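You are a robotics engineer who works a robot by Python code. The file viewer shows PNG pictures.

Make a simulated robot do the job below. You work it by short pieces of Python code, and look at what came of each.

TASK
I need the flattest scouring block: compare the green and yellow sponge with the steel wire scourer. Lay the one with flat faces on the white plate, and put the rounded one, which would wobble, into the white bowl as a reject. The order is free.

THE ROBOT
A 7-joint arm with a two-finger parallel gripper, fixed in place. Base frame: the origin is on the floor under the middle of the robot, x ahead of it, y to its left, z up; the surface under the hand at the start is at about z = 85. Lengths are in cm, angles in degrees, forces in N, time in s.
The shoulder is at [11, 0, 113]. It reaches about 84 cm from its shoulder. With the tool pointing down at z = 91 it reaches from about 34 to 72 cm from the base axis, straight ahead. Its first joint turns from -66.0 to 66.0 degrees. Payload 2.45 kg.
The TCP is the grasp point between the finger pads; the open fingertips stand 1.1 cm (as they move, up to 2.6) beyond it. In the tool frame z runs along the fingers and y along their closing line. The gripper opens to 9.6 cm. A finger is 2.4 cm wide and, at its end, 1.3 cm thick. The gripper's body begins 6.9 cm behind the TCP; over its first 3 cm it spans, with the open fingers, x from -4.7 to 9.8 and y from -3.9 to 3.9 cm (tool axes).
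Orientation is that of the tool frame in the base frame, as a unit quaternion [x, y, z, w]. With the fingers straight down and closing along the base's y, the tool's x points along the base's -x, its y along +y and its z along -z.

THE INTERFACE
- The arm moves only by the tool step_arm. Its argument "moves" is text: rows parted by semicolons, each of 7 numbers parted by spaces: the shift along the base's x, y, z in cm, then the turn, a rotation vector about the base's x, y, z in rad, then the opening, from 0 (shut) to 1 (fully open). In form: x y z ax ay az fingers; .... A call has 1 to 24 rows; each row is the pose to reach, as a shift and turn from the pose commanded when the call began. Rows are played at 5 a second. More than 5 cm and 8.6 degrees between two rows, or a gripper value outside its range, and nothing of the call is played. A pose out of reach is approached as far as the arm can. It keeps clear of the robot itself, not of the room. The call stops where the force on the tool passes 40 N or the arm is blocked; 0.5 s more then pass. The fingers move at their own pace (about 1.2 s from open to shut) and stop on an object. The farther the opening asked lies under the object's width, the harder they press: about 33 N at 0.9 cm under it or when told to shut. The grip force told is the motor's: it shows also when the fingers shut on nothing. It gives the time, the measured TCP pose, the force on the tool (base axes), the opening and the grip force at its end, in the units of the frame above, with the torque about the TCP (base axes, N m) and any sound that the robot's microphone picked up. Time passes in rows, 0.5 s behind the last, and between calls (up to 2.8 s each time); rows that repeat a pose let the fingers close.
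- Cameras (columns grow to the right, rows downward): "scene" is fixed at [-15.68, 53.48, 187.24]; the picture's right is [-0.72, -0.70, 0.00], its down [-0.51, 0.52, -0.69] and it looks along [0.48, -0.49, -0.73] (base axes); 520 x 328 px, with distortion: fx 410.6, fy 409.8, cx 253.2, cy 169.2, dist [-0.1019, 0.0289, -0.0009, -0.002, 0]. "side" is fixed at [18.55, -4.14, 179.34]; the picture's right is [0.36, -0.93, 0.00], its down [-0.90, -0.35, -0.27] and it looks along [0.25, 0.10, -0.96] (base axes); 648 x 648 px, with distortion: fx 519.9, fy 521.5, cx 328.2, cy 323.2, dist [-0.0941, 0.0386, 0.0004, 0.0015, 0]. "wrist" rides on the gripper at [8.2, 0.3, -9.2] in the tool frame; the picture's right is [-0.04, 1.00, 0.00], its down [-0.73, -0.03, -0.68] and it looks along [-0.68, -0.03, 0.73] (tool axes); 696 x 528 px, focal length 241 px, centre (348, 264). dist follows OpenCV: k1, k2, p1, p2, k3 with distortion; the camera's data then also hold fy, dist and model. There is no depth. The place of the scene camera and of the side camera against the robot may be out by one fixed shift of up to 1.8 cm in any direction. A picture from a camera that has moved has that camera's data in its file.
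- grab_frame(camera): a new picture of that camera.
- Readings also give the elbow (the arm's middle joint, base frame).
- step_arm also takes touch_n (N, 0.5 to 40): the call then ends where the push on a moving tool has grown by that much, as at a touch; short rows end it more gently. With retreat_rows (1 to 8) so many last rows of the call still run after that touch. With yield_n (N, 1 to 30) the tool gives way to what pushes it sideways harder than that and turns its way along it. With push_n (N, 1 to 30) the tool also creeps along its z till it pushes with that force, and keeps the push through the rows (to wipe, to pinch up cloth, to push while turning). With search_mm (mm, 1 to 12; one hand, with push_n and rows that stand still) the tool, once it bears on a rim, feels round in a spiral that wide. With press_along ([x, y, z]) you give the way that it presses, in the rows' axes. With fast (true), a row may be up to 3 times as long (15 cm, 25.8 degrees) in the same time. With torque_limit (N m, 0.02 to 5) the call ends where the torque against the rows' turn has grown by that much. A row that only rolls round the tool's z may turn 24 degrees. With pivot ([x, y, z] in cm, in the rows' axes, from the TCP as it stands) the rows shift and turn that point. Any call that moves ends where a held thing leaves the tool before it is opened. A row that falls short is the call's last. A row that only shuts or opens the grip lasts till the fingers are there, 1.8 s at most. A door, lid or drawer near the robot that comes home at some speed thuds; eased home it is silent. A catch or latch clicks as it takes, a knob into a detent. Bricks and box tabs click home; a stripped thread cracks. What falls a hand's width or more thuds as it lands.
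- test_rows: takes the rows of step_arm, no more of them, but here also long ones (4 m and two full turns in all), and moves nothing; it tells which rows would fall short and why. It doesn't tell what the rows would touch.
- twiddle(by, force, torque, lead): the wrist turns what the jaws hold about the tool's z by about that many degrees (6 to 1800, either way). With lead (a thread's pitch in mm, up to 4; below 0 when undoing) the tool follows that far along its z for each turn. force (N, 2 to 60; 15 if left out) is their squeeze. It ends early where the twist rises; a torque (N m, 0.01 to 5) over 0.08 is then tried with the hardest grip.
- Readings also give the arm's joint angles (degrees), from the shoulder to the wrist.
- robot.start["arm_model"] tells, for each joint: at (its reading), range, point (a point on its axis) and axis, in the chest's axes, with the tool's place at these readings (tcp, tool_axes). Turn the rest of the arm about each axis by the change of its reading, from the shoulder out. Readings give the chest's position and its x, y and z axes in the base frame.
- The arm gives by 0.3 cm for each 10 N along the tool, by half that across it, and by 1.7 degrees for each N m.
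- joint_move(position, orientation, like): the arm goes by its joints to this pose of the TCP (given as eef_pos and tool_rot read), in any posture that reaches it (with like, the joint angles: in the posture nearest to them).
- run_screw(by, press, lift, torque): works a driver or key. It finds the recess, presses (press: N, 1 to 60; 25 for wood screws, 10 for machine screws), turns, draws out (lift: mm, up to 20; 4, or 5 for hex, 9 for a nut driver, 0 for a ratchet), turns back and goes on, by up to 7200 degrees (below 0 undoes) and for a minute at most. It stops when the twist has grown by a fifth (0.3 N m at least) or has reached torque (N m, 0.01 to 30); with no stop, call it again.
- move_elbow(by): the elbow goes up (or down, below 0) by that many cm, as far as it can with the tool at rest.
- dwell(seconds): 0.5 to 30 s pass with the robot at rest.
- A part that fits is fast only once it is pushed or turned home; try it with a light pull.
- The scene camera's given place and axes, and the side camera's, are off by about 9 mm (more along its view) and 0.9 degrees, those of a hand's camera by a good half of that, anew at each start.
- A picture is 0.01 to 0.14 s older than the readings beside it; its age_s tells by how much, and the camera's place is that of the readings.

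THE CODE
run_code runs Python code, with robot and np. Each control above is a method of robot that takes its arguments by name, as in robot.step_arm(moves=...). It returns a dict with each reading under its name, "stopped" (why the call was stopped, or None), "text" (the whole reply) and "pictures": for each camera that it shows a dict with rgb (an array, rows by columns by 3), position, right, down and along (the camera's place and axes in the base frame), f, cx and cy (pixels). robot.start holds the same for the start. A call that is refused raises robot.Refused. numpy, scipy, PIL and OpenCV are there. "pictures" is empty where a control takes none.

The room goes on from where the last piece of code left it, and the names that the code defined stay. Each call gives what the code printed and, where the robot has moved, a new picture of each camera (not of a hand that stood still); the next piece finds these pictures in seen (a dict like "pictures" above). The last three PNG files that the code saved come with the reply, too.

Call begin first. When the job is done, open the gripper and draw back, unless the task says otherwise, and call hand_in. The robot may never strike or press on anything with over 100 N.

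Request:
begin()

```text
The code runs in /workdir/runs/start0.
time: 0.0
eef_pos: [38.44, -0.14, 109.35]
tool_rot: [-0.001, 1.0, 0.001, 0.0]
wrist_force: [0.0, -0.2, 0.0]
moment: [-0.01, -0.02, -0.03]
grip_width: 9.6
grip_force: 0.0
joint angles: [-0.2, -2.9, -0.1, 126.7, 0.0, 56.2, 0.1]
elbow: [12.05, 0.06, 144.97]
chest position: [11.01, -0.12, 113.01]
chest axes: [[1.0, 0.0, 0.0], [0.0, 1.0, 0.0], [0.0, 0.0, 1.0]]
at 0 s; pictures: scene, wrist, side
```

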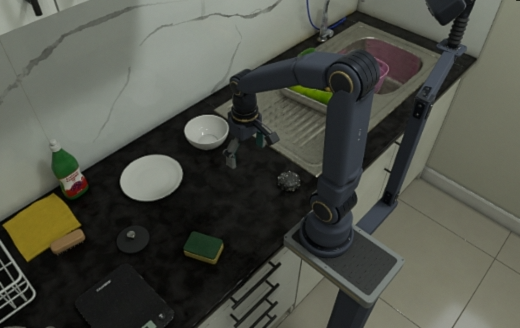

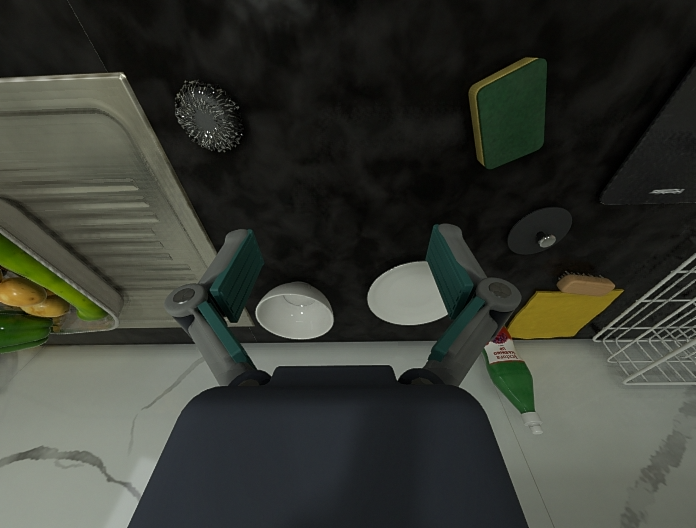

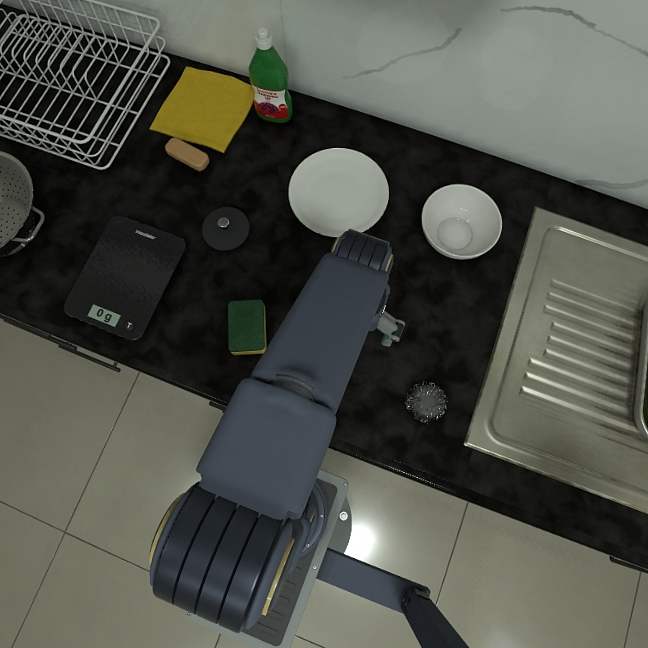

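```python
import cv2
from PIL import Image
from scipy.spatial.transform import Rotation as R
S=robot.start
print(S.keys())
for k,p in S['pictures'].items():
    print(k,{a:(b if a!='rgb' else b.shape) for a,b in p.items()})
def ray(p,u,v):
    f=p['f']; fy=p.get('fy',f)
    K=np.array([[f,0,p['cx']],[0,fy,p['cy']],[0,0,1.]])
    d=np.array(p.get('dist',[0,0,0,0,0]),float)
    x,y=cv2.undistortPoints(np.array([[[u,v]]],float),K,d)[0,0]
    r=np.array(p['right'])*x+np.array(p['down'])*y+np.array(p['along'])
    return np.array(p['position'],float), r/np.linalg.norm(r)
def onz(p,u,v,z):
    o,r=ray(p,u,v); return o+r*(z-o[2])/r[2]
def tri(obs):
    A=np.zeros((3,3));b=np.zeros(3)
    for p,u,v in obs:
        o,r=ray(p,u,v);M=np.eye(3)-np.outer(r,r);A+=M;b+=M@o
    x=np.linalg.solve(A,b)
    return x,[round(float(np.linalg.norm(np.cross(x-ray(p,u,v)[0],ray(p,u,v)[1]))),2) for p,u,v in obs]
def proj(p,X):
    X=np.atleast_2d(np.array(X,float))-np.array(p['position'])
    c=np.stack([X@np.array(p['right']),X@np.array(p['down']),X@np.array(p['along'])],1)
    f=p['f']; fy=p.get('fy',f)
    K=np.array([[f,0,p['cx']],[0,fy,p['cy']],[0,0,1.]])
    d=np.array(p.get('dist',[0,0,0,0,0]),float)
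    return cv2.projectPoints(c,np.zeros(3),np.zeros(3),K,d)[0][:,0]
def crop(p,box,s,name,gain=1.0):
    im=Image.fromarray(np.clip(p['rgb']*gain,0,255).astype(np.uint8)).crop(box); im=im.resize((im.width*s,im.height*s),Image.BICUBIC); im.save(name)
P=S['pictures']
np.set_printoptions(precision=2,suppress=True)
print('scourer',tri([(P['scene'],289,181),(P['wrist'],208,116),(P['side'],426,402)]))
print('sponge',tri([(P['scene'],203,245),(P['wrist'],512,112),(P['side'],247,324)]))
print('plate',tri([(P['scene'],151,177),(P['wrist'],413,293),(P['side'],339,192)]))
print('bowl',tri([(P['scene'],206,129),(P['wrist'],294,315),(P['side'],462,220)]))
crop(P['wrist'],(130,30,600,360),2,'a.png',1.4)
crop(P['side'],(190,120,530,450),3,'b.png',1.4)
crop(P['scene'],(100,90,340,290),4,'c.png',1.4)
```

```text
dict_keys(['stopped', 'text', 'time', 'eef_pos', 'tool_rot', 'wrist_force', 'moment', 'grip_width', 'grip_force', 'joint angles', 'elbow', 'chest position', 'chest axes', 'pictures', 'arm_model'])
scene {'position': array([-15.68,  53.48, 187.24]), 'right': array([-0.7178, -0.6962,  0.    ]), 'down': array([-0.5053,  0.521 , -0.6879]), 'along': array([ 0.479 , -0.4938, -0.7258]), 'f': 410.6, 'cx': 253.2, 'cy': 169.2, 'fy': 409.8, 'dist': array([-0.1019,  0.0289, -0.0009, -0.002 ,  0.    ]), 'model': 'radial', 'age_s': 0.117, 'rgb': (328, 520, 3)}
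wrist {'position': array([ 30.14,   0.37, 118.74]), 'right': array([ 4.110e-02,  9.992e-01, -1.000e-04]), 'down': array([ 0.7329, -0.03  ,  0.6797]), 'along': array([ 0.679 , -0.0281, -0.7336]), 'f': 241.0, 'cx': 348.0, 'cy': 264.0, 'age_s': 0.115, 'rgb': (528, 696, 3)}
side {'position': array([ 18.55,  -4.14, 179.34]), 'right': array([ 0.3592, -0.9333,  0.    ]), 'down': array([-0.8989, -0.346 , -0.2688]), 'along': array([ 0.2509,  0.0965, -0.9632]), 'f': 519.9, 'cx': 328.2, 'cy': 323.2, 'fy': 521.5, 'dist': array([-0.0941,  0.0386,  0.0004,  0.0015,  0.    ]), 'model': 'radial', 'age_s': 0.1, 'rgb': (648, 648, 3)}
scourer (array([ 35.07, -15.  ,  91.49]), [0.88, 1.25, 0.91])
sponge (array([36.91, 17.92, 89.96]), [1.19, 1.02, 0.6])
plate (array([69.19, 12.38, 87.65]), [1.94, 1.28, 0.86])
bowl (array([ 69.2 , -11.74,  92.7 ]), [2.19, 1.54, 0.71])
at 0 s; pictures: a.png, b.png, c.png
```

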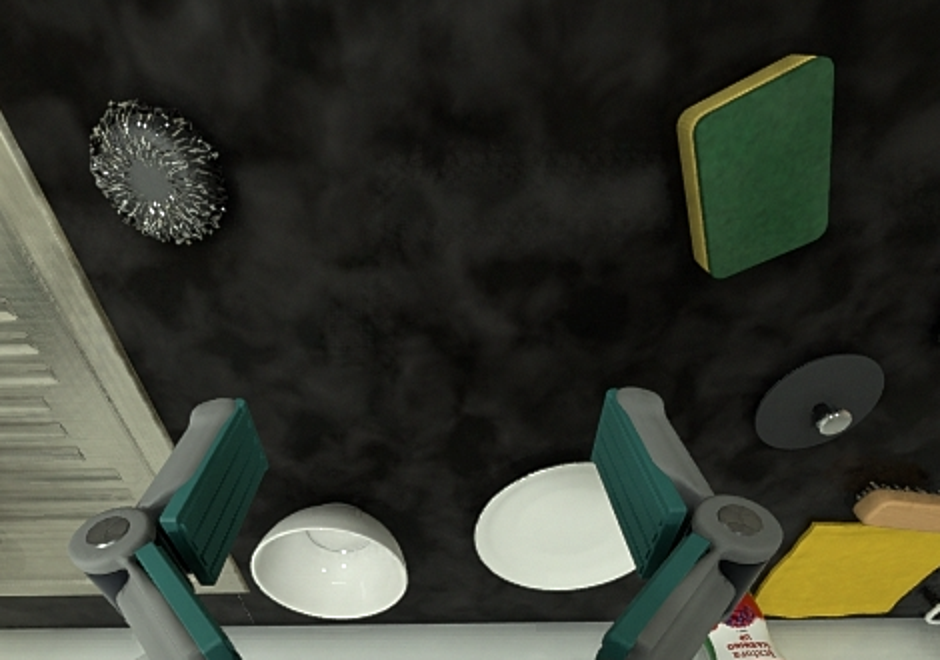

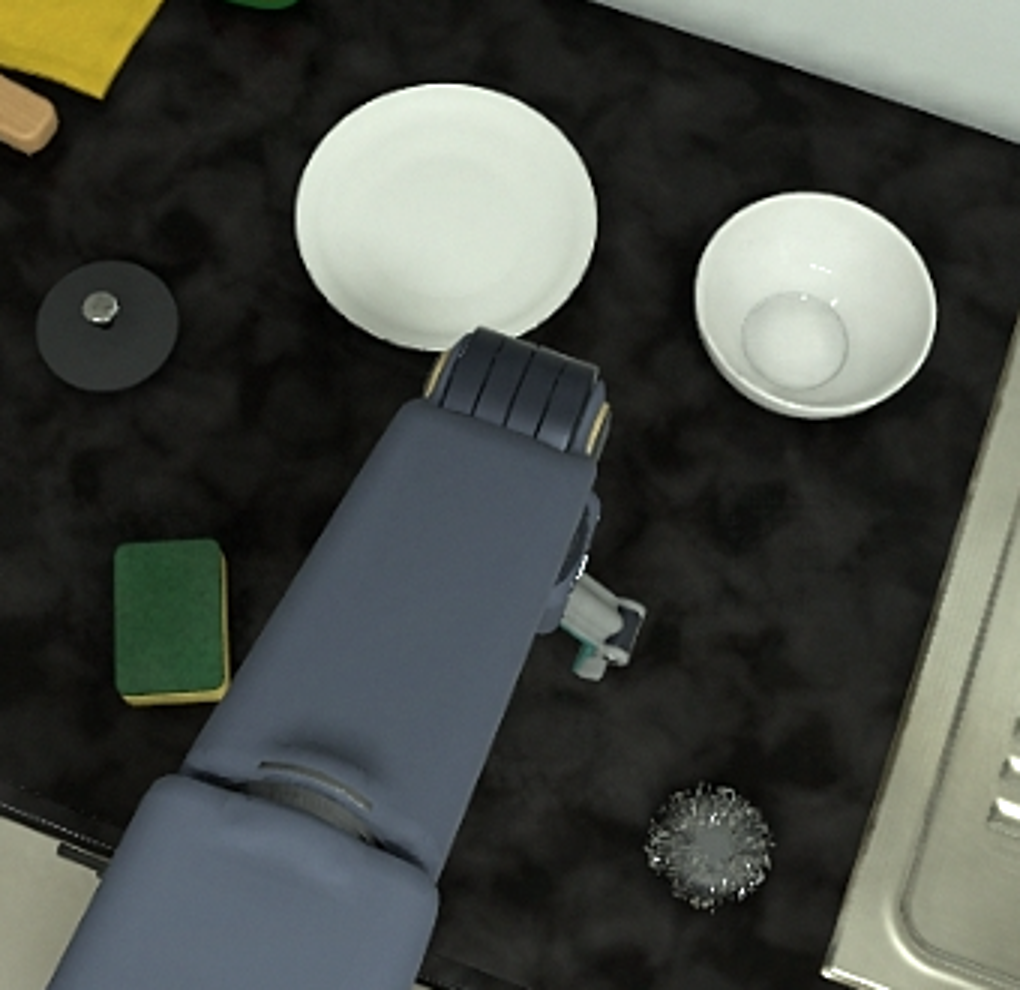

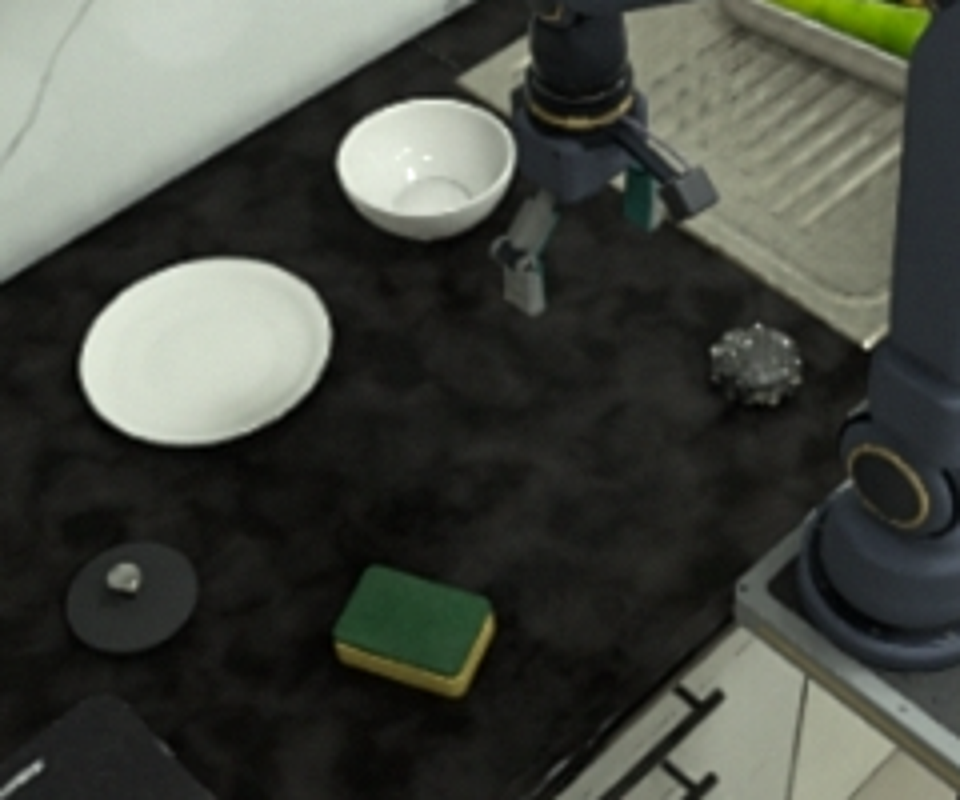

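```python
for z in (85,88,90):
    print(z)
    print(' wrist',[onz(P['wrist'],130+u/2,30+v/2,z)[:2] for u,v in [(692,118),(835,50),(830,234),(710,283)]])
    print(' side',[onz(P['side'],190+u/3,120+v/3,z)[:2] for u,v in [(114,543),(219,539),(225,690),(115,696)]])
    print(' scene',[onz(P['scene'],100+u/4,90+v/4,z)[:2] for u,v in [(372,564),(496,599),(459,679),(331,638)]])
cur={'pos':np.array(S['eef_pos']),'rot':R.from_quat(S['tool_rot']),'g':1.0}
def show(r):
    print({k:r.get(k) for k in ['stopped','time','eef_pos','tool_rot','wrist_force','moment','grip_width','grip_force','joint angles']})
def upd(r):
    cur['pos']=np.array(r['eef_pos'],float);cur['rot']=R.from_quat(r['tool_rot'])
DOWN=R.from_quat([0,1,0,0])
def ori(yaw,tilt=0):
    # yaw about base z; tilt >0 leans the fingers forward (outward)
    return R.from_euler('z',yaw,degrees=True)*R.from_euler('y',-tilt,degrees=True)*DOWN
def rows_to(pos,rot=None,g=None,step=3.0,astep=6.0,hold=1):
    rot=cur['rot'] if rot is None else rot
    g=cur['g'] if g is None else g
    d=np.array(pos,float)-cur['pos']; rv=(rot*cur['rot'].inv()).as_rotvec()
    n=int(max(1,np.ceil(np.linalg.norm(d)/step),np.ceil(np.degrees(np.linalg.norm(rv))/astep)))
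    ts=[(i+1)/n for i in range(n)]+[1]*hold
    return '; '.join(' '.join('%.4f'%x for x in [*(d*t),*(rv*t),g]) for t in ts),g
def go(pos,rot=None,g=None,step=3.0,astep=6.0,hold=1,**kw):
    m,g=rows_to(pos,rot,g,step,astep,hold)
    r=robot.step_arm(moves=m,**kw); cur['g']=g; upd(r); show(r); return r
print(robot.test_rows(moves=rows_to([40,17,104],ori(20))[0])['text'])
r1=go([40,17,104],ori(20))
```

```text
85
 wrist [array([34.78, 14.79]), array([32.11, 21.41]), array([41.46, 25.85]), array([44.42, 19.08])]
 side [array([40.34, 24.8 ]), array([42.99, 18.62]), array([34.08, 14.44]), array([31.26, 20.69])]
 scene [array([46.9 , 14.99]), array([37.92, 10.62]), array([34.84, 17.12]), array([44.03, 21.34])]
88
 wrist [array([34.36, 13.51]), array([31.94, 19.54]), array([40.45, 23.58]), array([43.15, 17.41])]
 side [array([39.65, 23.88]), array([42.22, 17.9 ]), array([33.59, 13.85]), array([30.85, 19.9 ])]
 scene [array([45.07, 16.12]), array([36.35, 11.87]), array([33.36, 18.19]), array([42.28, 22.28])]
90
 wrist [array([34.09, 12.65]), array([31.82, 18.29]), array([39.78, 22.07]), array([42.31, 16.3 ])]
 side [array([39.18, 23.27]), array([41.7 , 17.42]), array([33.26, 13.45]), array([30.58, 19.37])]
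 scene [array([43.84, 16.88]), array([35.3 , 12.71]), array([32.37, 18.9 ]), array([41.11, 22.91])]
every row is in reach
{'stopped': None, 'time': 2.0, 'eef_pos': [39.93, 17.3, 104.16], 'tool_rot': [-0.173, 0.985, 0.0, -0.001], 'wrist_force': [-0.2, -0.3, 0.1], 'moment': [-0.02, 0.03, 0.01], 'grip_width': 9.6, 'grip_force': 0.0, 'joint angles': [-17.8, 13.3, 14.8, 119.3, -4.5, 47.9, 15.3]}
at 2 s; pictures: scene, wrist, side
```

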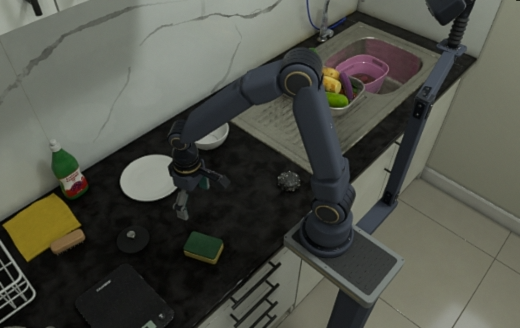

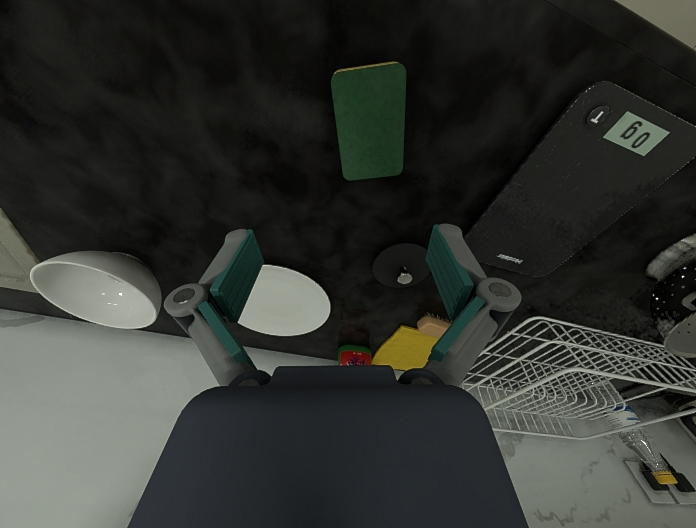

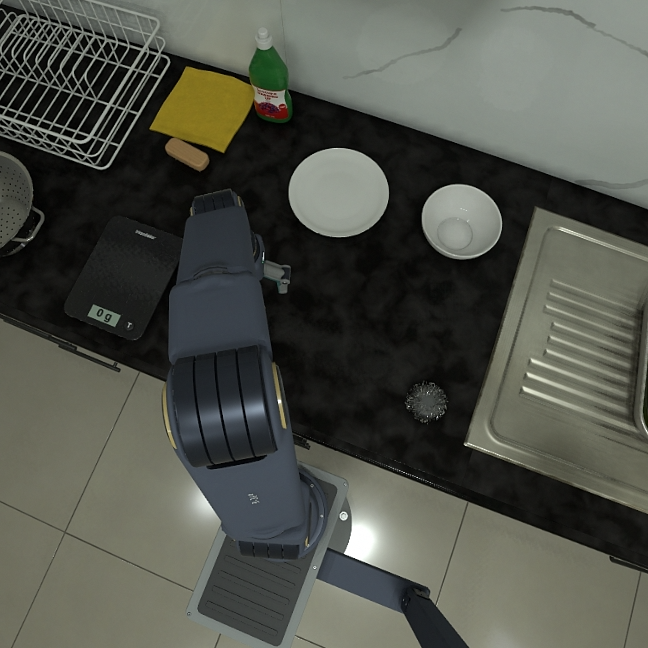

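```python
W0=P['wrist'];W1=seen['wrist']
crop(W1,(290,40,450,200),6,'a.png',1.5)
crop(W0,(440,40,600,200),6,'b.png',1.5)
for z in (87,88,89):
    print(z,[onz(W1,u,v,z)[:2] for u,v in [(331,73),(406,61),(403,176),(343,181)]])
print(W1['position'])
```

```text
87 [array([34.41, 14.23]), array([31.75, 20.02]), array([40.71, 24.18]), array([43.28, 17.98])]
88 [array([34.32, 14.26]), array([31.76, 19.83]), array([40.39, 23.83]), array([42.85, 17.86])]
89 [array([34.23, 14.29]), array([31.78, 19.64]), array([40.06, 23.48]), array([42.43, 17.75])]
[ 32.09  15.03 113.36]
at 2 s; pictures: a.png, b.png
```

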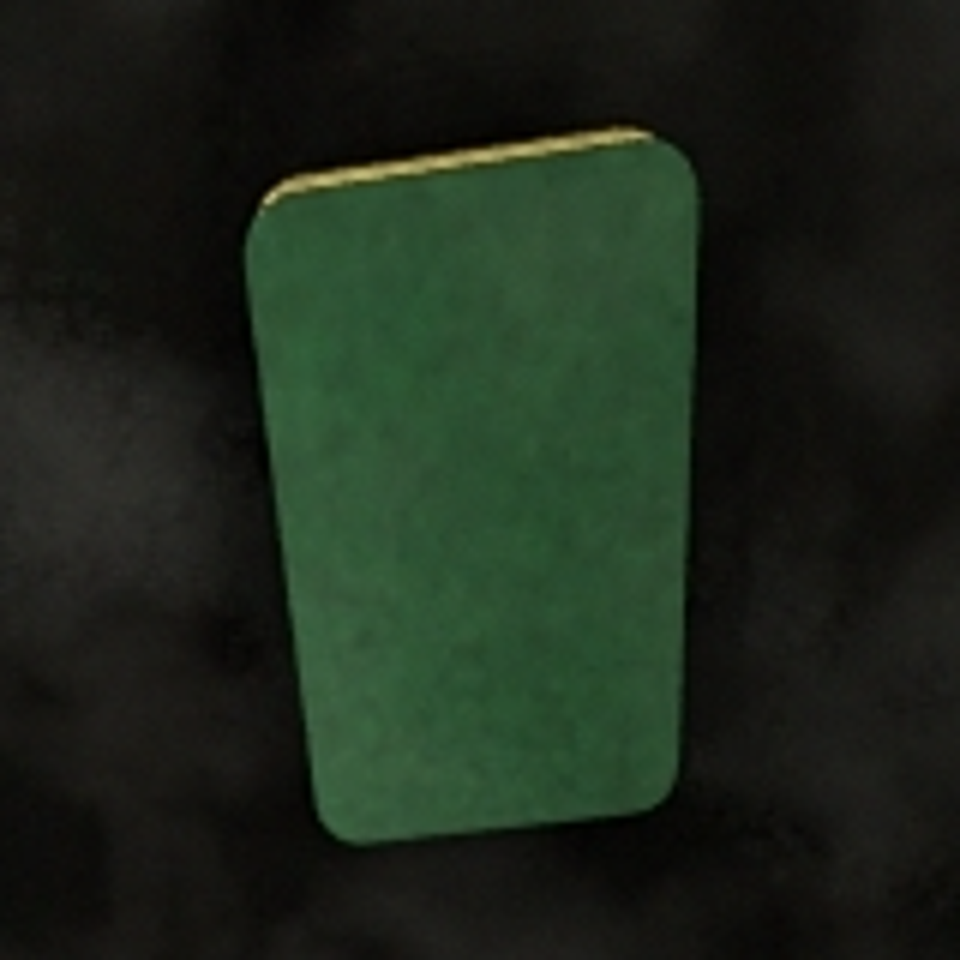

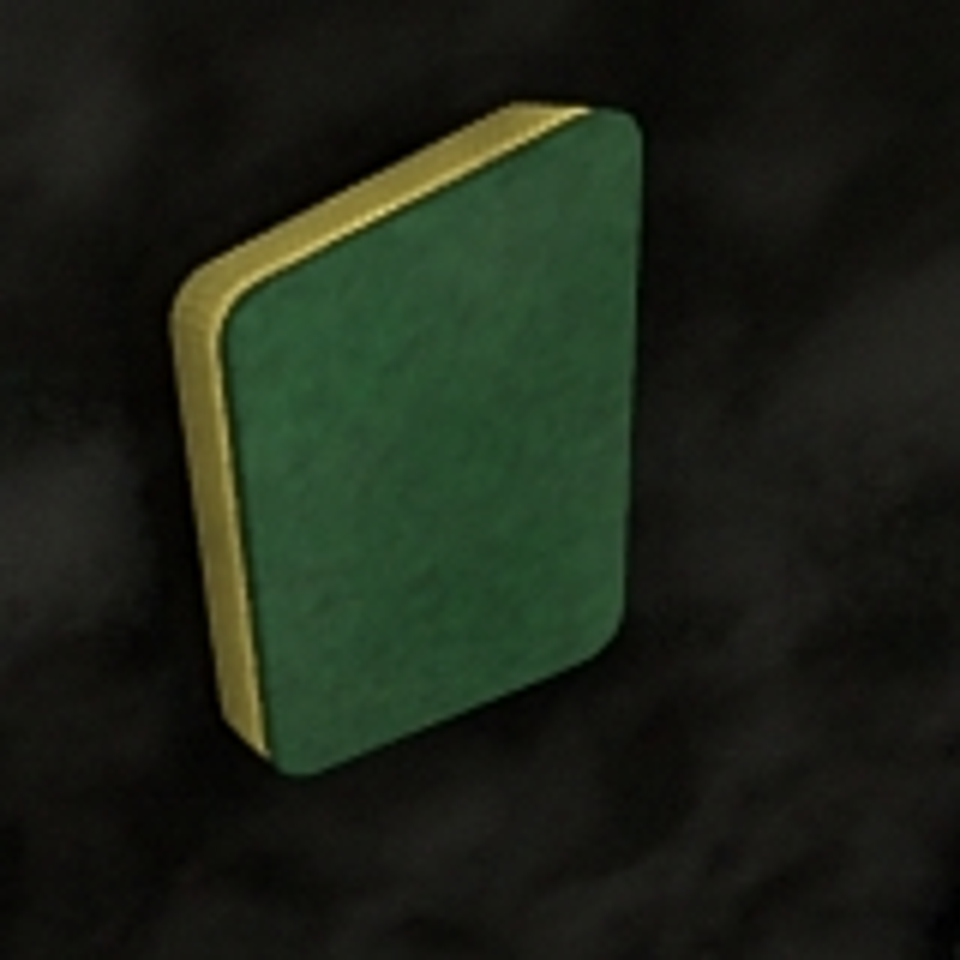

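```python
c1=[(243,205),(702,130),(678,808),(319,853)]
c0=[(217,307),(645,85),(622,642),(273,793)]
C=[]
for a,b in zip(c1,c0):
    x,e=tri([(W1,290+a[0]/6-.42,40+a[1]/6-.42),(W0,440+b[0]/6-.42,40+b[1]/6-.42)]);print(x,e);C.append(x)
C=np.array(C);print(C.mean(0),[np.linalg.norm(C[i]-C[(i+1)%4]) for i in range(4)])
d=(C[3]+C[2]-C[0]-C[1]);print(np.degrees(np.arctan2(d[1],d[0])))
# rims
def blob(p,seed,th=110):
    g=p['rgb'].min(2)
    n,l=cv2.connectedComponents((g>th).astype(np.uint8))
    m=(l==l[seed[1],seed[0]]).astype(np.uint8)
    c=max(cv2.findContours(m,cv2.RETR_EXTERNAL,cv2.CHAIN_APPROX_NONE)[0],key=len)[:,0]
    return c
def circ(pts):
    A=np.c_[2*pts[:,:2],np.ones(len(pts))];b=(pts[:,:2]**2).sum(1)
    s=np.linalg.lstsq(A,b,rcond=None)[0];r=np.sqrt(s[2]+s[0]**2+s[1]**2)
    return s[:2],round(r,2),round(float(np.std(np.linalg.norm(pts[:,:2]-s[:2],axis=1))),2)
for nm,p,seed in [('plate side',seen['side'],(339,192)),('plate scene',P['scene'],(151,177)),('bowl side',seen['side'],(462,220))]:
    c=blob(p,seed,90)
    for z in ((86,87,88) if 'plate' in nm else (90,92,94)):
        print(nm,z,circ(np.array([onz(p,u,v,z) for u,v in c])))
crop(W1,(10,230,350,360),4,'a.png',1.2)
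crop(W0,(230,230,470,360),4,'b.png',1.2)
```

```text
[34.62 14.14 86.58] [0.1, 0.1]
[31.82 20.04 87.06] [0.07, 0.07]
[40.61 24.02 87.08] [0.08, 0.08]
[43.5  17.98 86.97] [0.11, 0.11]
[37.64 19.05 86.92] [np.float64(6.548712677953597), np.float64(9.647535037573078), np.float64(6.698306484090151), np.float64(9.687939395157533)]
23.864827068350007
plate side 86 (array([69.44, 13.28]), np.float64(10.06), 0.06)
plate side 87 (array([68.9 , 13.09]), np.float64(9.95), 0.06)
plate side 88 (array([68.35, 12.91]), np.float64(9.84), 0.06)
plate scene 86 (array([73.55, 10.85]), np.float64(10.29), 0.11)
plate scene 87 (array([72.67, 11.27]), np.float64(10.18), 0.11)
plate scene 88 (array([71.79, 11.69]), np.float64(10.08), 0.11)
bowl side 90 (array([ 69.9 , -11.56]), np.float64(7.71), 0.11)
bowl side 92 (array([ 68.75, -11.39]), np.float64(7.54), 0.11)
bowl side 94 (array([ 67.6 , -11.22]), np.float64(7.37), 0.11)
at 2 s; pictures: a.png, b.png
```

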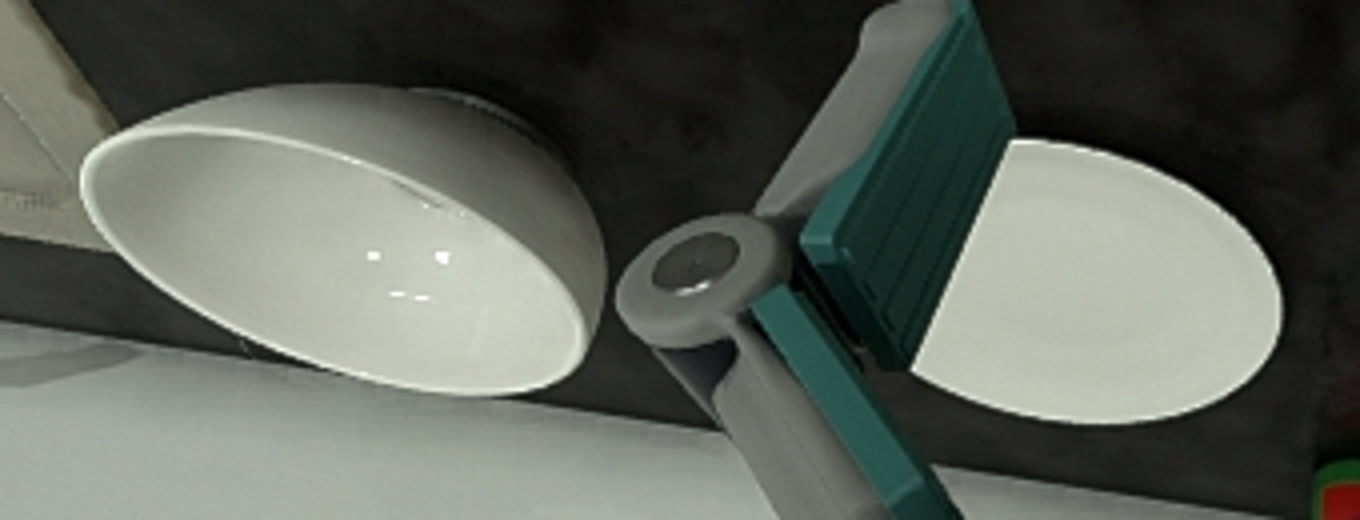

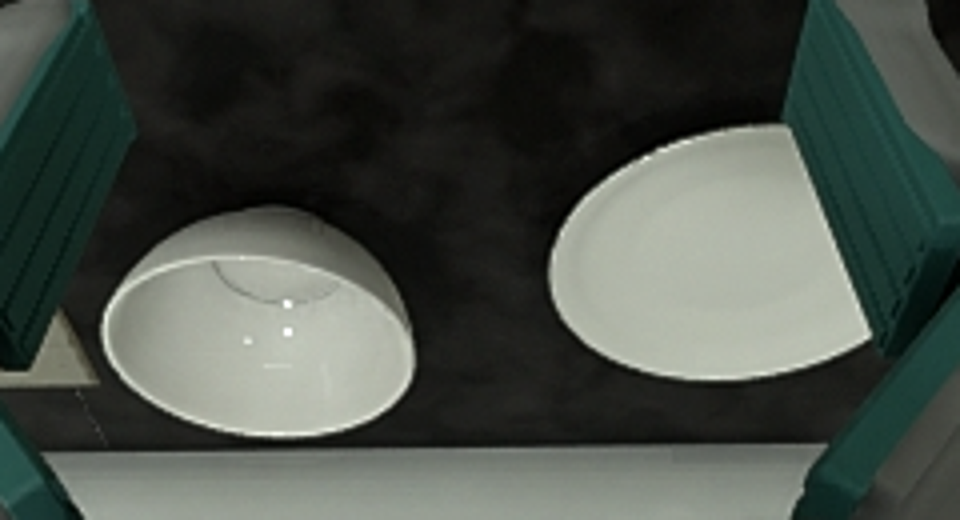

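```python
for h in (2,2.5,3,3.5):
    print(h,(proj(W0,C-[0,0,h])-[440,40]+.42)*6)
print(robot.test_rows(moves=rows_to([64,12,104],ori(10))[0])['text'])
r2=go([64,12,104],ori(10))
```

```text
2 [[178.24 284.75]
 [578.47  74.88]
 [568.08 607.56]
 [237.42 753.12]]
2.5 [[168.73 281.12]
 [562.35  73.91]
 [555.07 600.56]
 [228.86 745.  ]]
3 [[159.48 277.59]
 [546.68  72.96]
 [542.36 593.73]
 [220.49 737.05]]
3.5 [[150.46 274.14]
 [531.45  72.04]
 [529.94 587.05]
 [212.3  729.28]]
every row is in reach
{'stopped': None, 'time': 4.2, 'eef_pos': [63.98, 11.82, 103.85], 'tool_rot': [-0.089, 0.996, -0.002, -0.001], 'wrist_force': [-0.3, 0.0, -0.4], 'moment': [-0.02, -0.04, 0.02], 'grip_width': 9.6, 'grip_force': 0.1, 'joint angles': [-8.7, 47.2, 7.6, 62.6, -5.9, 70.8, 5.7]}
at 4 s; pictures: scene, wrist, side
```

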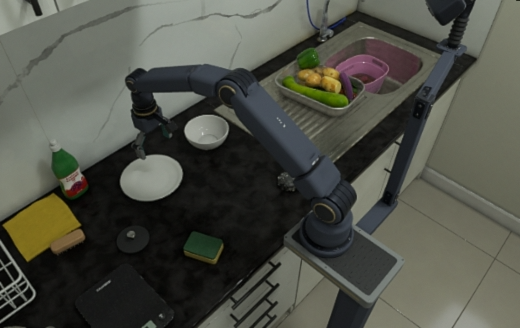

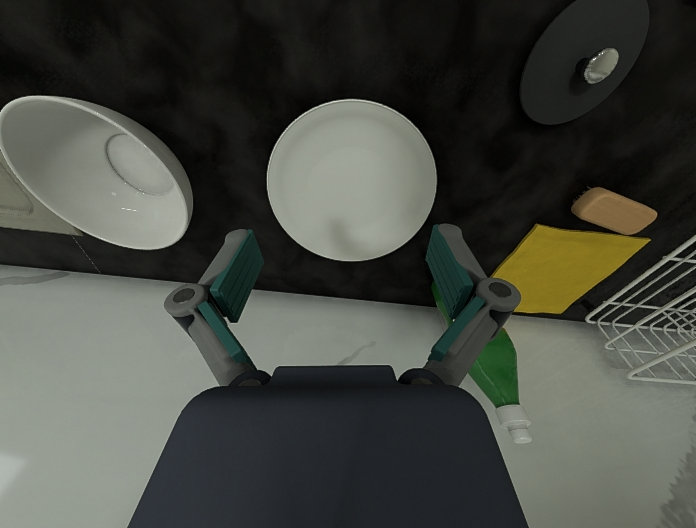

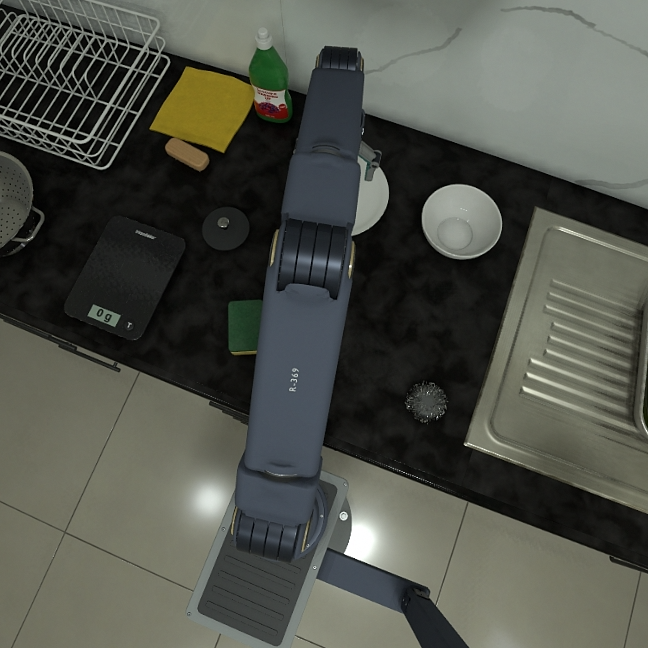

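```python
W2=seen['wrist']
c=blob(W2,(350,180),70)
for z in (85,86,87,88):
    print(z,circ(np.array([onz(W2,u,v,z) for u,v in c])))
pl0=[(230+u/4,230+v/4) for u,v in [(548,275),(570,212),(640,160),(720,130),(780,124),(570,330),(640,368),(720,380),(800,370),(860,342)]]
pl1=[(10+u/4,230+v/4) for u,v in [(1020,139),(1100,147),(1200,190),(1262,250),(1283,310),(1255,375),(1180,415),(1100,424),(1000,407),(920,375)]]
for z in (85,86,87,88):
    print(z,circ(np.array([onz(W0,u,v,z) for u,v in pl0])),circ(np.array([onz(W1,u,v,z) for u,v in pl1])))
r3=go([63,-11,106],ori(-10))
```

```text
85 (array([70.33, 13.06]), np.float64(10.48), 0.05)
86 (array([69.82, 12.98]), np.float64(10.1), 0.05)
87 (array([69.31, 12.9 ]), np.float64(9.73), 0.05)
88 (array([68.8 , 12.81]), np.float64(9.36), 0.05)
85 (array([71.9 , 13.59]), np.float64(10.76), 0.13) (array([71.49, 13.04]), np.float64(10.64), 0.14)
86 (array([70.67, 13.2 ]), np.float64(10.44), 0.13) (array([70.1 , 13.11]), np.float64(10.27), 0.13)
87 (array([69.43, 12.81]), np.float64(10.13), 0.12) (array([68.71, 13.18]), np.float64(9.89), 0.13)
88 (array([68.19, 12.42]), np.float64(9.81), 0.12) (array([67.32, 13.25]), np.float64(9.52), 0.12)
{'stopped': None, 'time': 6.3, 'eef_pos': [62.96, -10.67, 106.04], 'tool_rot': [0.089, 0.996, 0.0, 0.003], 'wrist_force': [0.3, -0.5, -0.7], 'moment': [0.03, 0.03, -0.03], 'grip_width': 9.6, 'grip_force': 0.0, 'joint angles': [12.7, 42.6, 1.8, 66.8, -1.1, 70.3, -0.9]}
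at 6 s; pictures: scene, wrist, side
```

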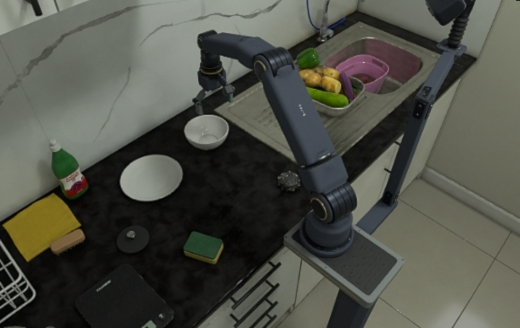

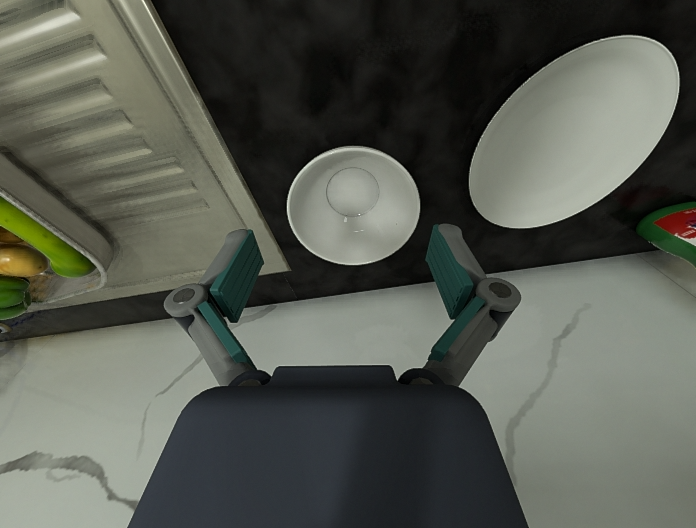

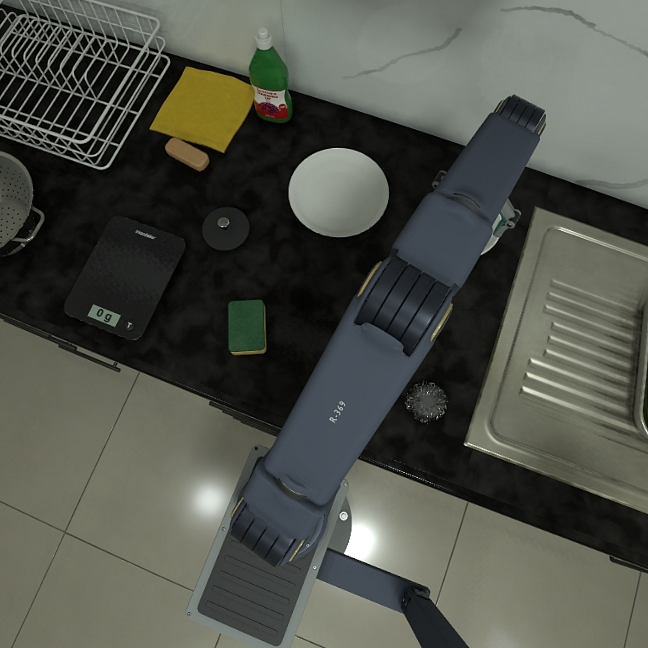

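```python
W3=seen['wrist']
c=blob(W3,(353,210),70)
cp=blob(W3,(570,130),70)
for z in (85,86,87,88): print('plate',z,circ(np.array([onz(W3,u,v,z) for u,v in cp])))
b0=[(230+u/4,230+v/4) for u,v in [(101,330),(120,290),(170,262),(230,254),(300,262),(370,293),(410,335),(415,370),(390,410),(340,432),(280,438),(200,424),(130,385)]]
b1=[(10+u/4,230+v/4) for u,v in [(80,180),(110,135),(180,124),(270,135),(370,165),(470,215),(560,285),(588,340),(560,383),(480,397),(380,383),(270,347),(170,290),(100,225)]]
for z in (90,91,92,93):
    print(z,circ(np.array([onz(W3,u,v,z) for u,v in c])),circ(np.array([onz(W0,u,v,z) for u,v in b0])),circ(np.array([onz(W1,u,v,z) for u,v in b1])))
print('bottom',tri([(W3,353,192),(W2,139,164)]))
print(robot.test_rows(moves=rows_to([40,-15,102],ori(-20))[0])['text'])
r4=go([40,-15,102],ori(-20))
```

```text
plate 85 (array([70.41, 14.05]), np.float64(10.54), 0.08)
plate 86 (array([69.89, 13.29]), np.float64(10.19), 0.08)
plate 87 (array([69.37, 12.53]), np.float64(9.85), 0.07)
plate 88 (array([68.85, 11.77]), np.float64(9.5), 0.07)
90 (array([ 70.22, -11.59]), np.float64(7.91), 0.06) (array([ 71.75, -12.2 ]), np.float64(8.04), 0.09) (array([ 71.31, -12.54]), np.float64(7.87), 0.16)
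91 (array([ 69.6 , -11.48]), np.float64(7.59), 0.06) (array([ 70.31, -11.76]), np.float64(7.76), 0.09) (array([ 69.63, -11.36]), np.float64(7.53), 0.15)
92 (array([ 68.98, -11.37]), np.float64(7.28), 0.05) (array([ 68.86, -11.32]), np.float64(7.48), 0.08) (array([ 67.95, -10.18]), np.float64(7.19), 0.15)
93 (array([ 68.37, -11.26]), np.float64(6.96), 0.05) (array([ 67.41, -10.89]), np.float64(7.2), 0.08) (array([66.27, -9.  ]), np.float64(6.86), 0.14)
bottom (array([ 69.3 , -11.32,  85.49]), [0.05, 0.05])
every row is in reach
{'stopped': None, 'time': 8.4, 'eef_pos': [39.84, -15.21, 102.08], 'tool_rot': [0.171, 0.985, 0.002, 0.001], 'wrist_force': [0.4, -0.3, 0.4], 'moment': [0.03, 0.01, 0.01], 'grip_width': 9.6, 'grip_force': 0.0, 'joint angles': [24.9, 13.8, -3.3, 123.5, 1.5, 42.6, -9.5]}
at 8 s; pictures: scene, wrist, side
```

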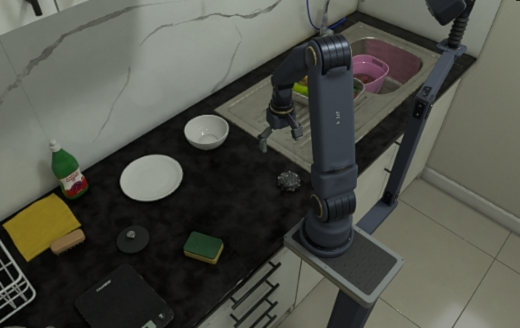

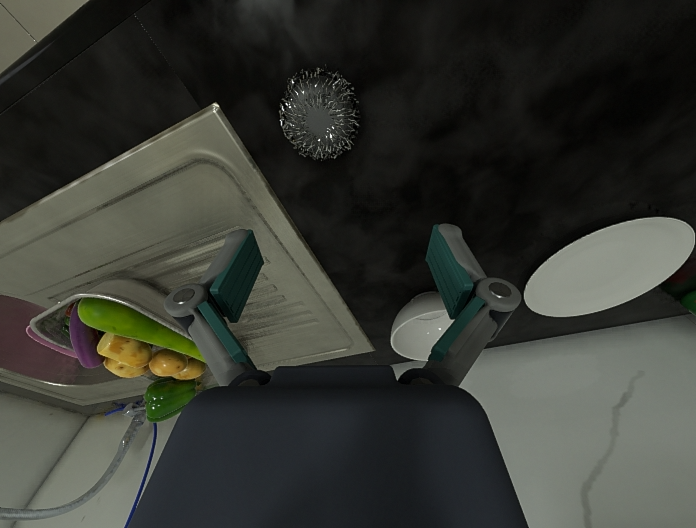

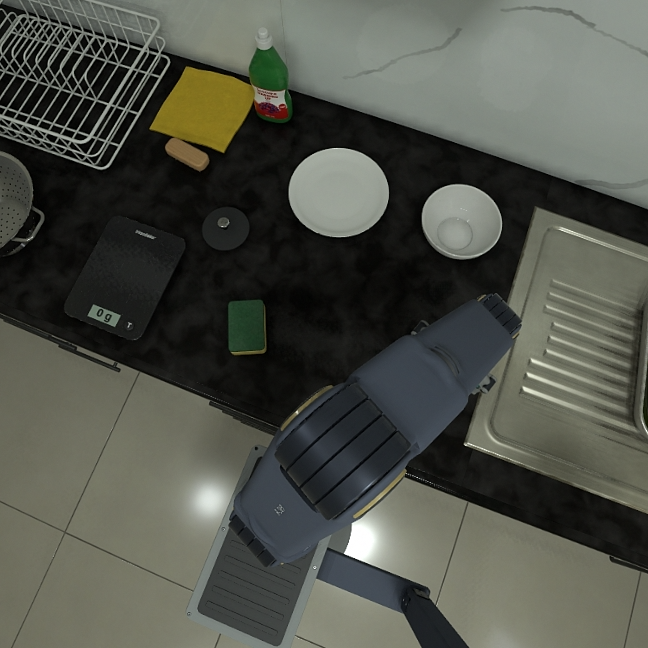

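```python
W4=seen['wrist']
crop(W4,(260,50,380,170),7,'a.png',1.5)
crop(W0,(150,56,270,176),7,'b.png',1.5)
print(tri([(W4,319,114),(W0,208.5,116)]))
print('top',tri([(W4,319,121),(W0,205,120)]))
print('sink corner',tri([(W4,216,102),(W0,123,72)]), tri([(W4,375,351),(W0,254,326),(W3,290,271)]))
for z in (86,87):
    print([onz(W4,u,v,z) for u,v in [(279,114),(359,114),(319,67),(319,160)]])
```

```text
(array([ 35.9 , -16.18,  86.36]), [0.02, 0.02])
top (array([ 36.17, -16.26,  87.32]), [0.05, 0.05])
sink corner (array([ 31.69, -25.18,  83.97]), [0.0, 0.0]) (array([ 81.78, -25.33,  84.97]), [0.09, 0.12, 0.11])
[array([ 34.58, -19.59,  86.  ]), array([ 37.29, -12.88,  86.  ]), array([ 32.97, -14.75,  86.  ]), array([ 39.57, -18.06,  86.  ])]
[array([ 34.49, -19.29,  87.  ]), array([ 37.09, -12.85,  87.  ]), array([ 32.95, -14.65,  87.  ]), array([ 39.28, -17.82,  87.  ])]
at 8 s; pictures: a.png, b.png
```

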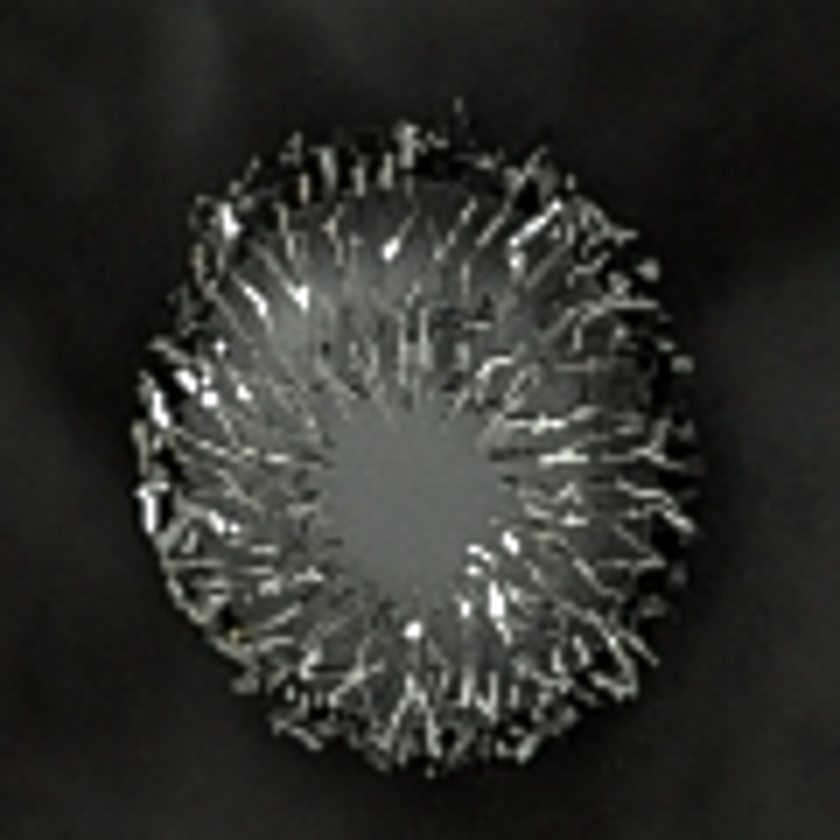

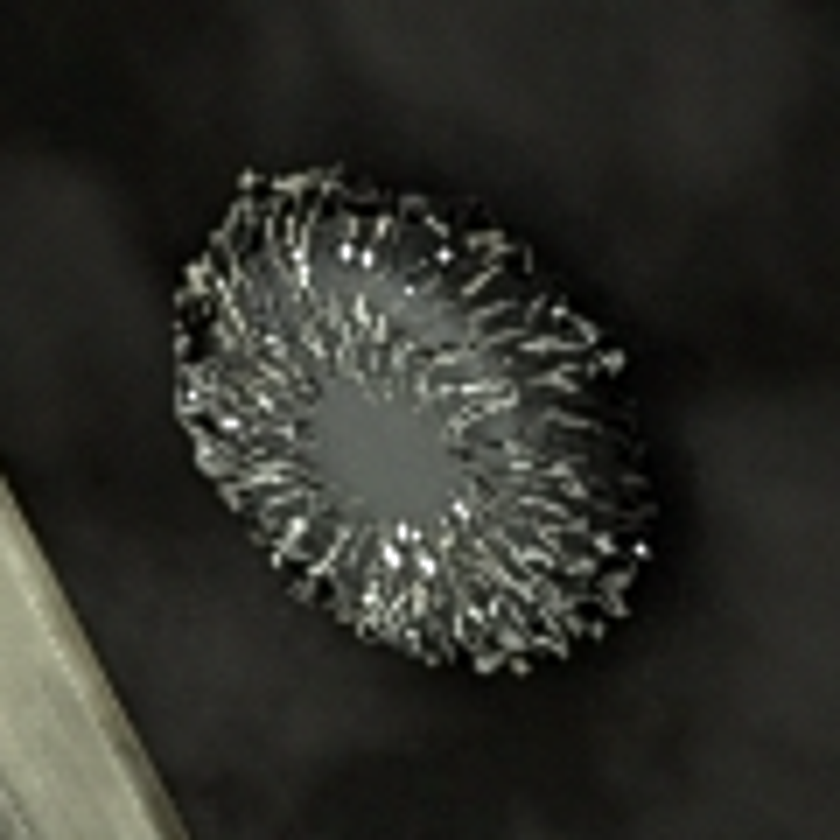

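```python
print(robot.test_rows(moves=rows_to([36.1,-16.25,86],ori(-20))[0])['text'])
r5=go([36.1,-16.25,92],ori(-20),step=2.0,hold=2)
W5=r5['pictures']['wrist']
```

```text
every row is in reach
{'stopped': None, 'time': 10.1, 'eef_pos': [36.25, -16.07, 91.76], 'tool_rot': [0.174, 0.985, -0.002, -0.002], 'wrist_force': [0.2, -0.1, 0.0], 'moment': [-0.02, 0.01, -0.02], 'grip_width': 9.6, 'grip_force': 0.1, 'joint angles': [29.8, 27.2, -3.0, 132.6, 3.2, 20.4, -15.3]}
Traceback (most recent call last):
  File "code9", line 4, in <module>
    W5=r5['pictures']['wrist']
       ~~~~~~~~~~~~~~^^^^^^^^^
KeyError: 'wrist'
at 10 s; pictures: scene, wrist, side
```

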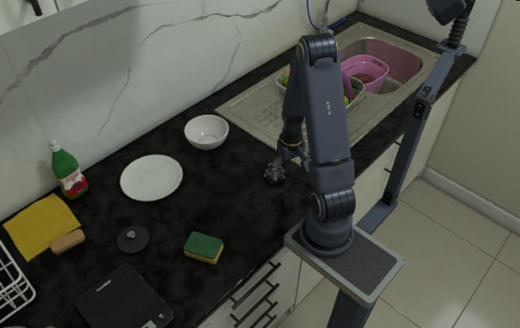

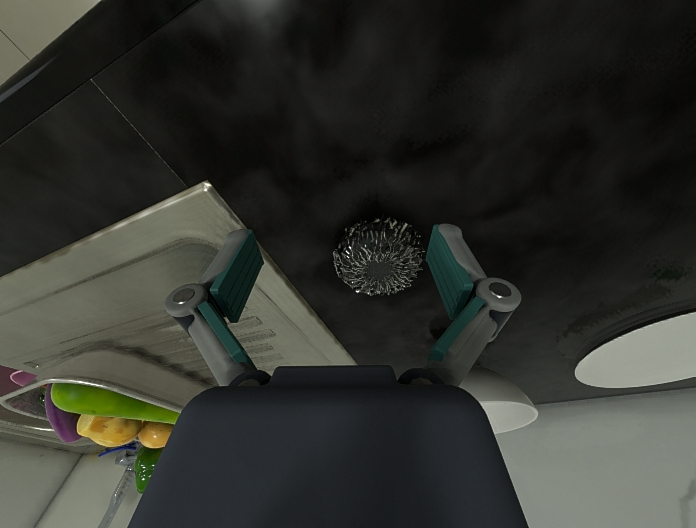

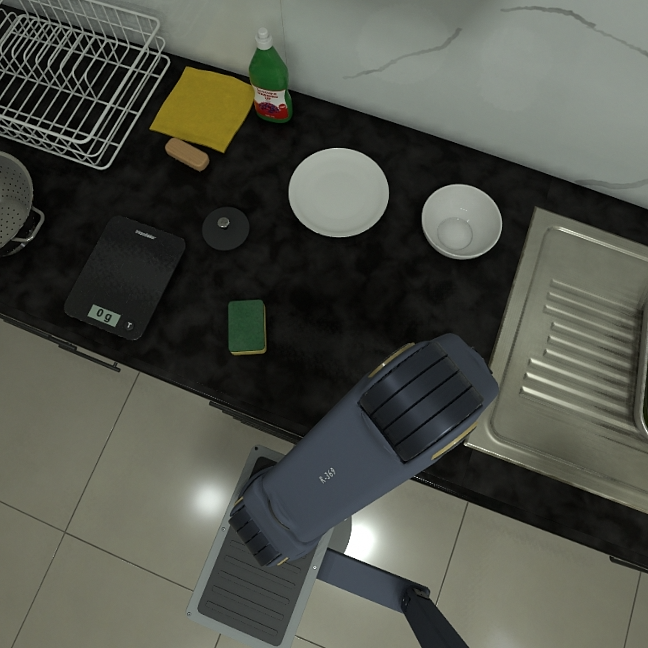

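```python
print(r5['text'])
W5=seen['wrist'];SC5=seen['scene']
print(W5['position'],W5['age_s'])
print('expected',proj(W5,[36.1,-16.25,86.3]))
print('now',onz(W5,379,257,86.3),onz(W5,379,269,87.3))
print('scene before/now',onz(P['scene'],289,181,86.3),onz(SC5,275,173,86.3))
print('sink corner',proj(W5,[31.69,-25.18,83.97]),tri([(W5,207,181),(W4,216,102),(W0,123,72)]))
crop(SC5,(230,110,340,220),8,'a.png',1.8)
crop(W5,(310,190,450,330),6,'b.png',1.6)
r=robot.dwell(seconds=2);show(r)
```

```text
time: 10.1
eef_pos: [36.25, -16.07, 91.76]
tool_rot: [0.174, 0.985, -0.002, -0.002]
wrist_force: [0.2, -0.1, 0.0]
mean force: [-0.14, -0.07, -0.49]
moment: [-0.02, 0.01, -0.02]
grip_width: 9.6
grip_force: 0.1
joint angles: [29.8, 27.2, -3.0, 132.6, 3.2, 20.4, -15.3]
elbow: [26.0, -8.77, 140.17]
joints allow a turn about the tool's z of: [250.0, -200.0]
chest position: [11.01, -0.12, 113.01]
chest axes: [[1.0, 0.0, 0.0], [0.0, 1.0, 0.0], [0.0, 0.0, 1.0]]
[ 28.77 -12.99 101.02] 0.108
expected [[345.48 204.06]]
now [ 41.48 -15.58  86.3 ] [ 41.81 -15.78  87.3 ]
scene before/now [ 38.71 -19.56  86.3 ] [ 44.45 -19.03  86.3 ]
sink corner [[209.36 179.63]] (array([ 31.67, -25.07,  84.26]), [0.11, 0.03, 0.08])
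{'stopped': None, 'time': 12.4, 'eef_pos': [36.26, -16.06, 91.75], 'tool_rot': [0.174, 0.985, -0.002, -0.002], 'wrist_force': [-0.3, -0.7, -0.5], 'moment': [-0.02, 0.02, -0.03], 'grip_width': 9.6, 'grip_force': 0.2, 'joint angles': [29.7, 27.2, -3.0, 132.6, 3.2, 20.4, -15.2]}
at 12 s; pictures: scene, wrist, side, a.png, b.png
```

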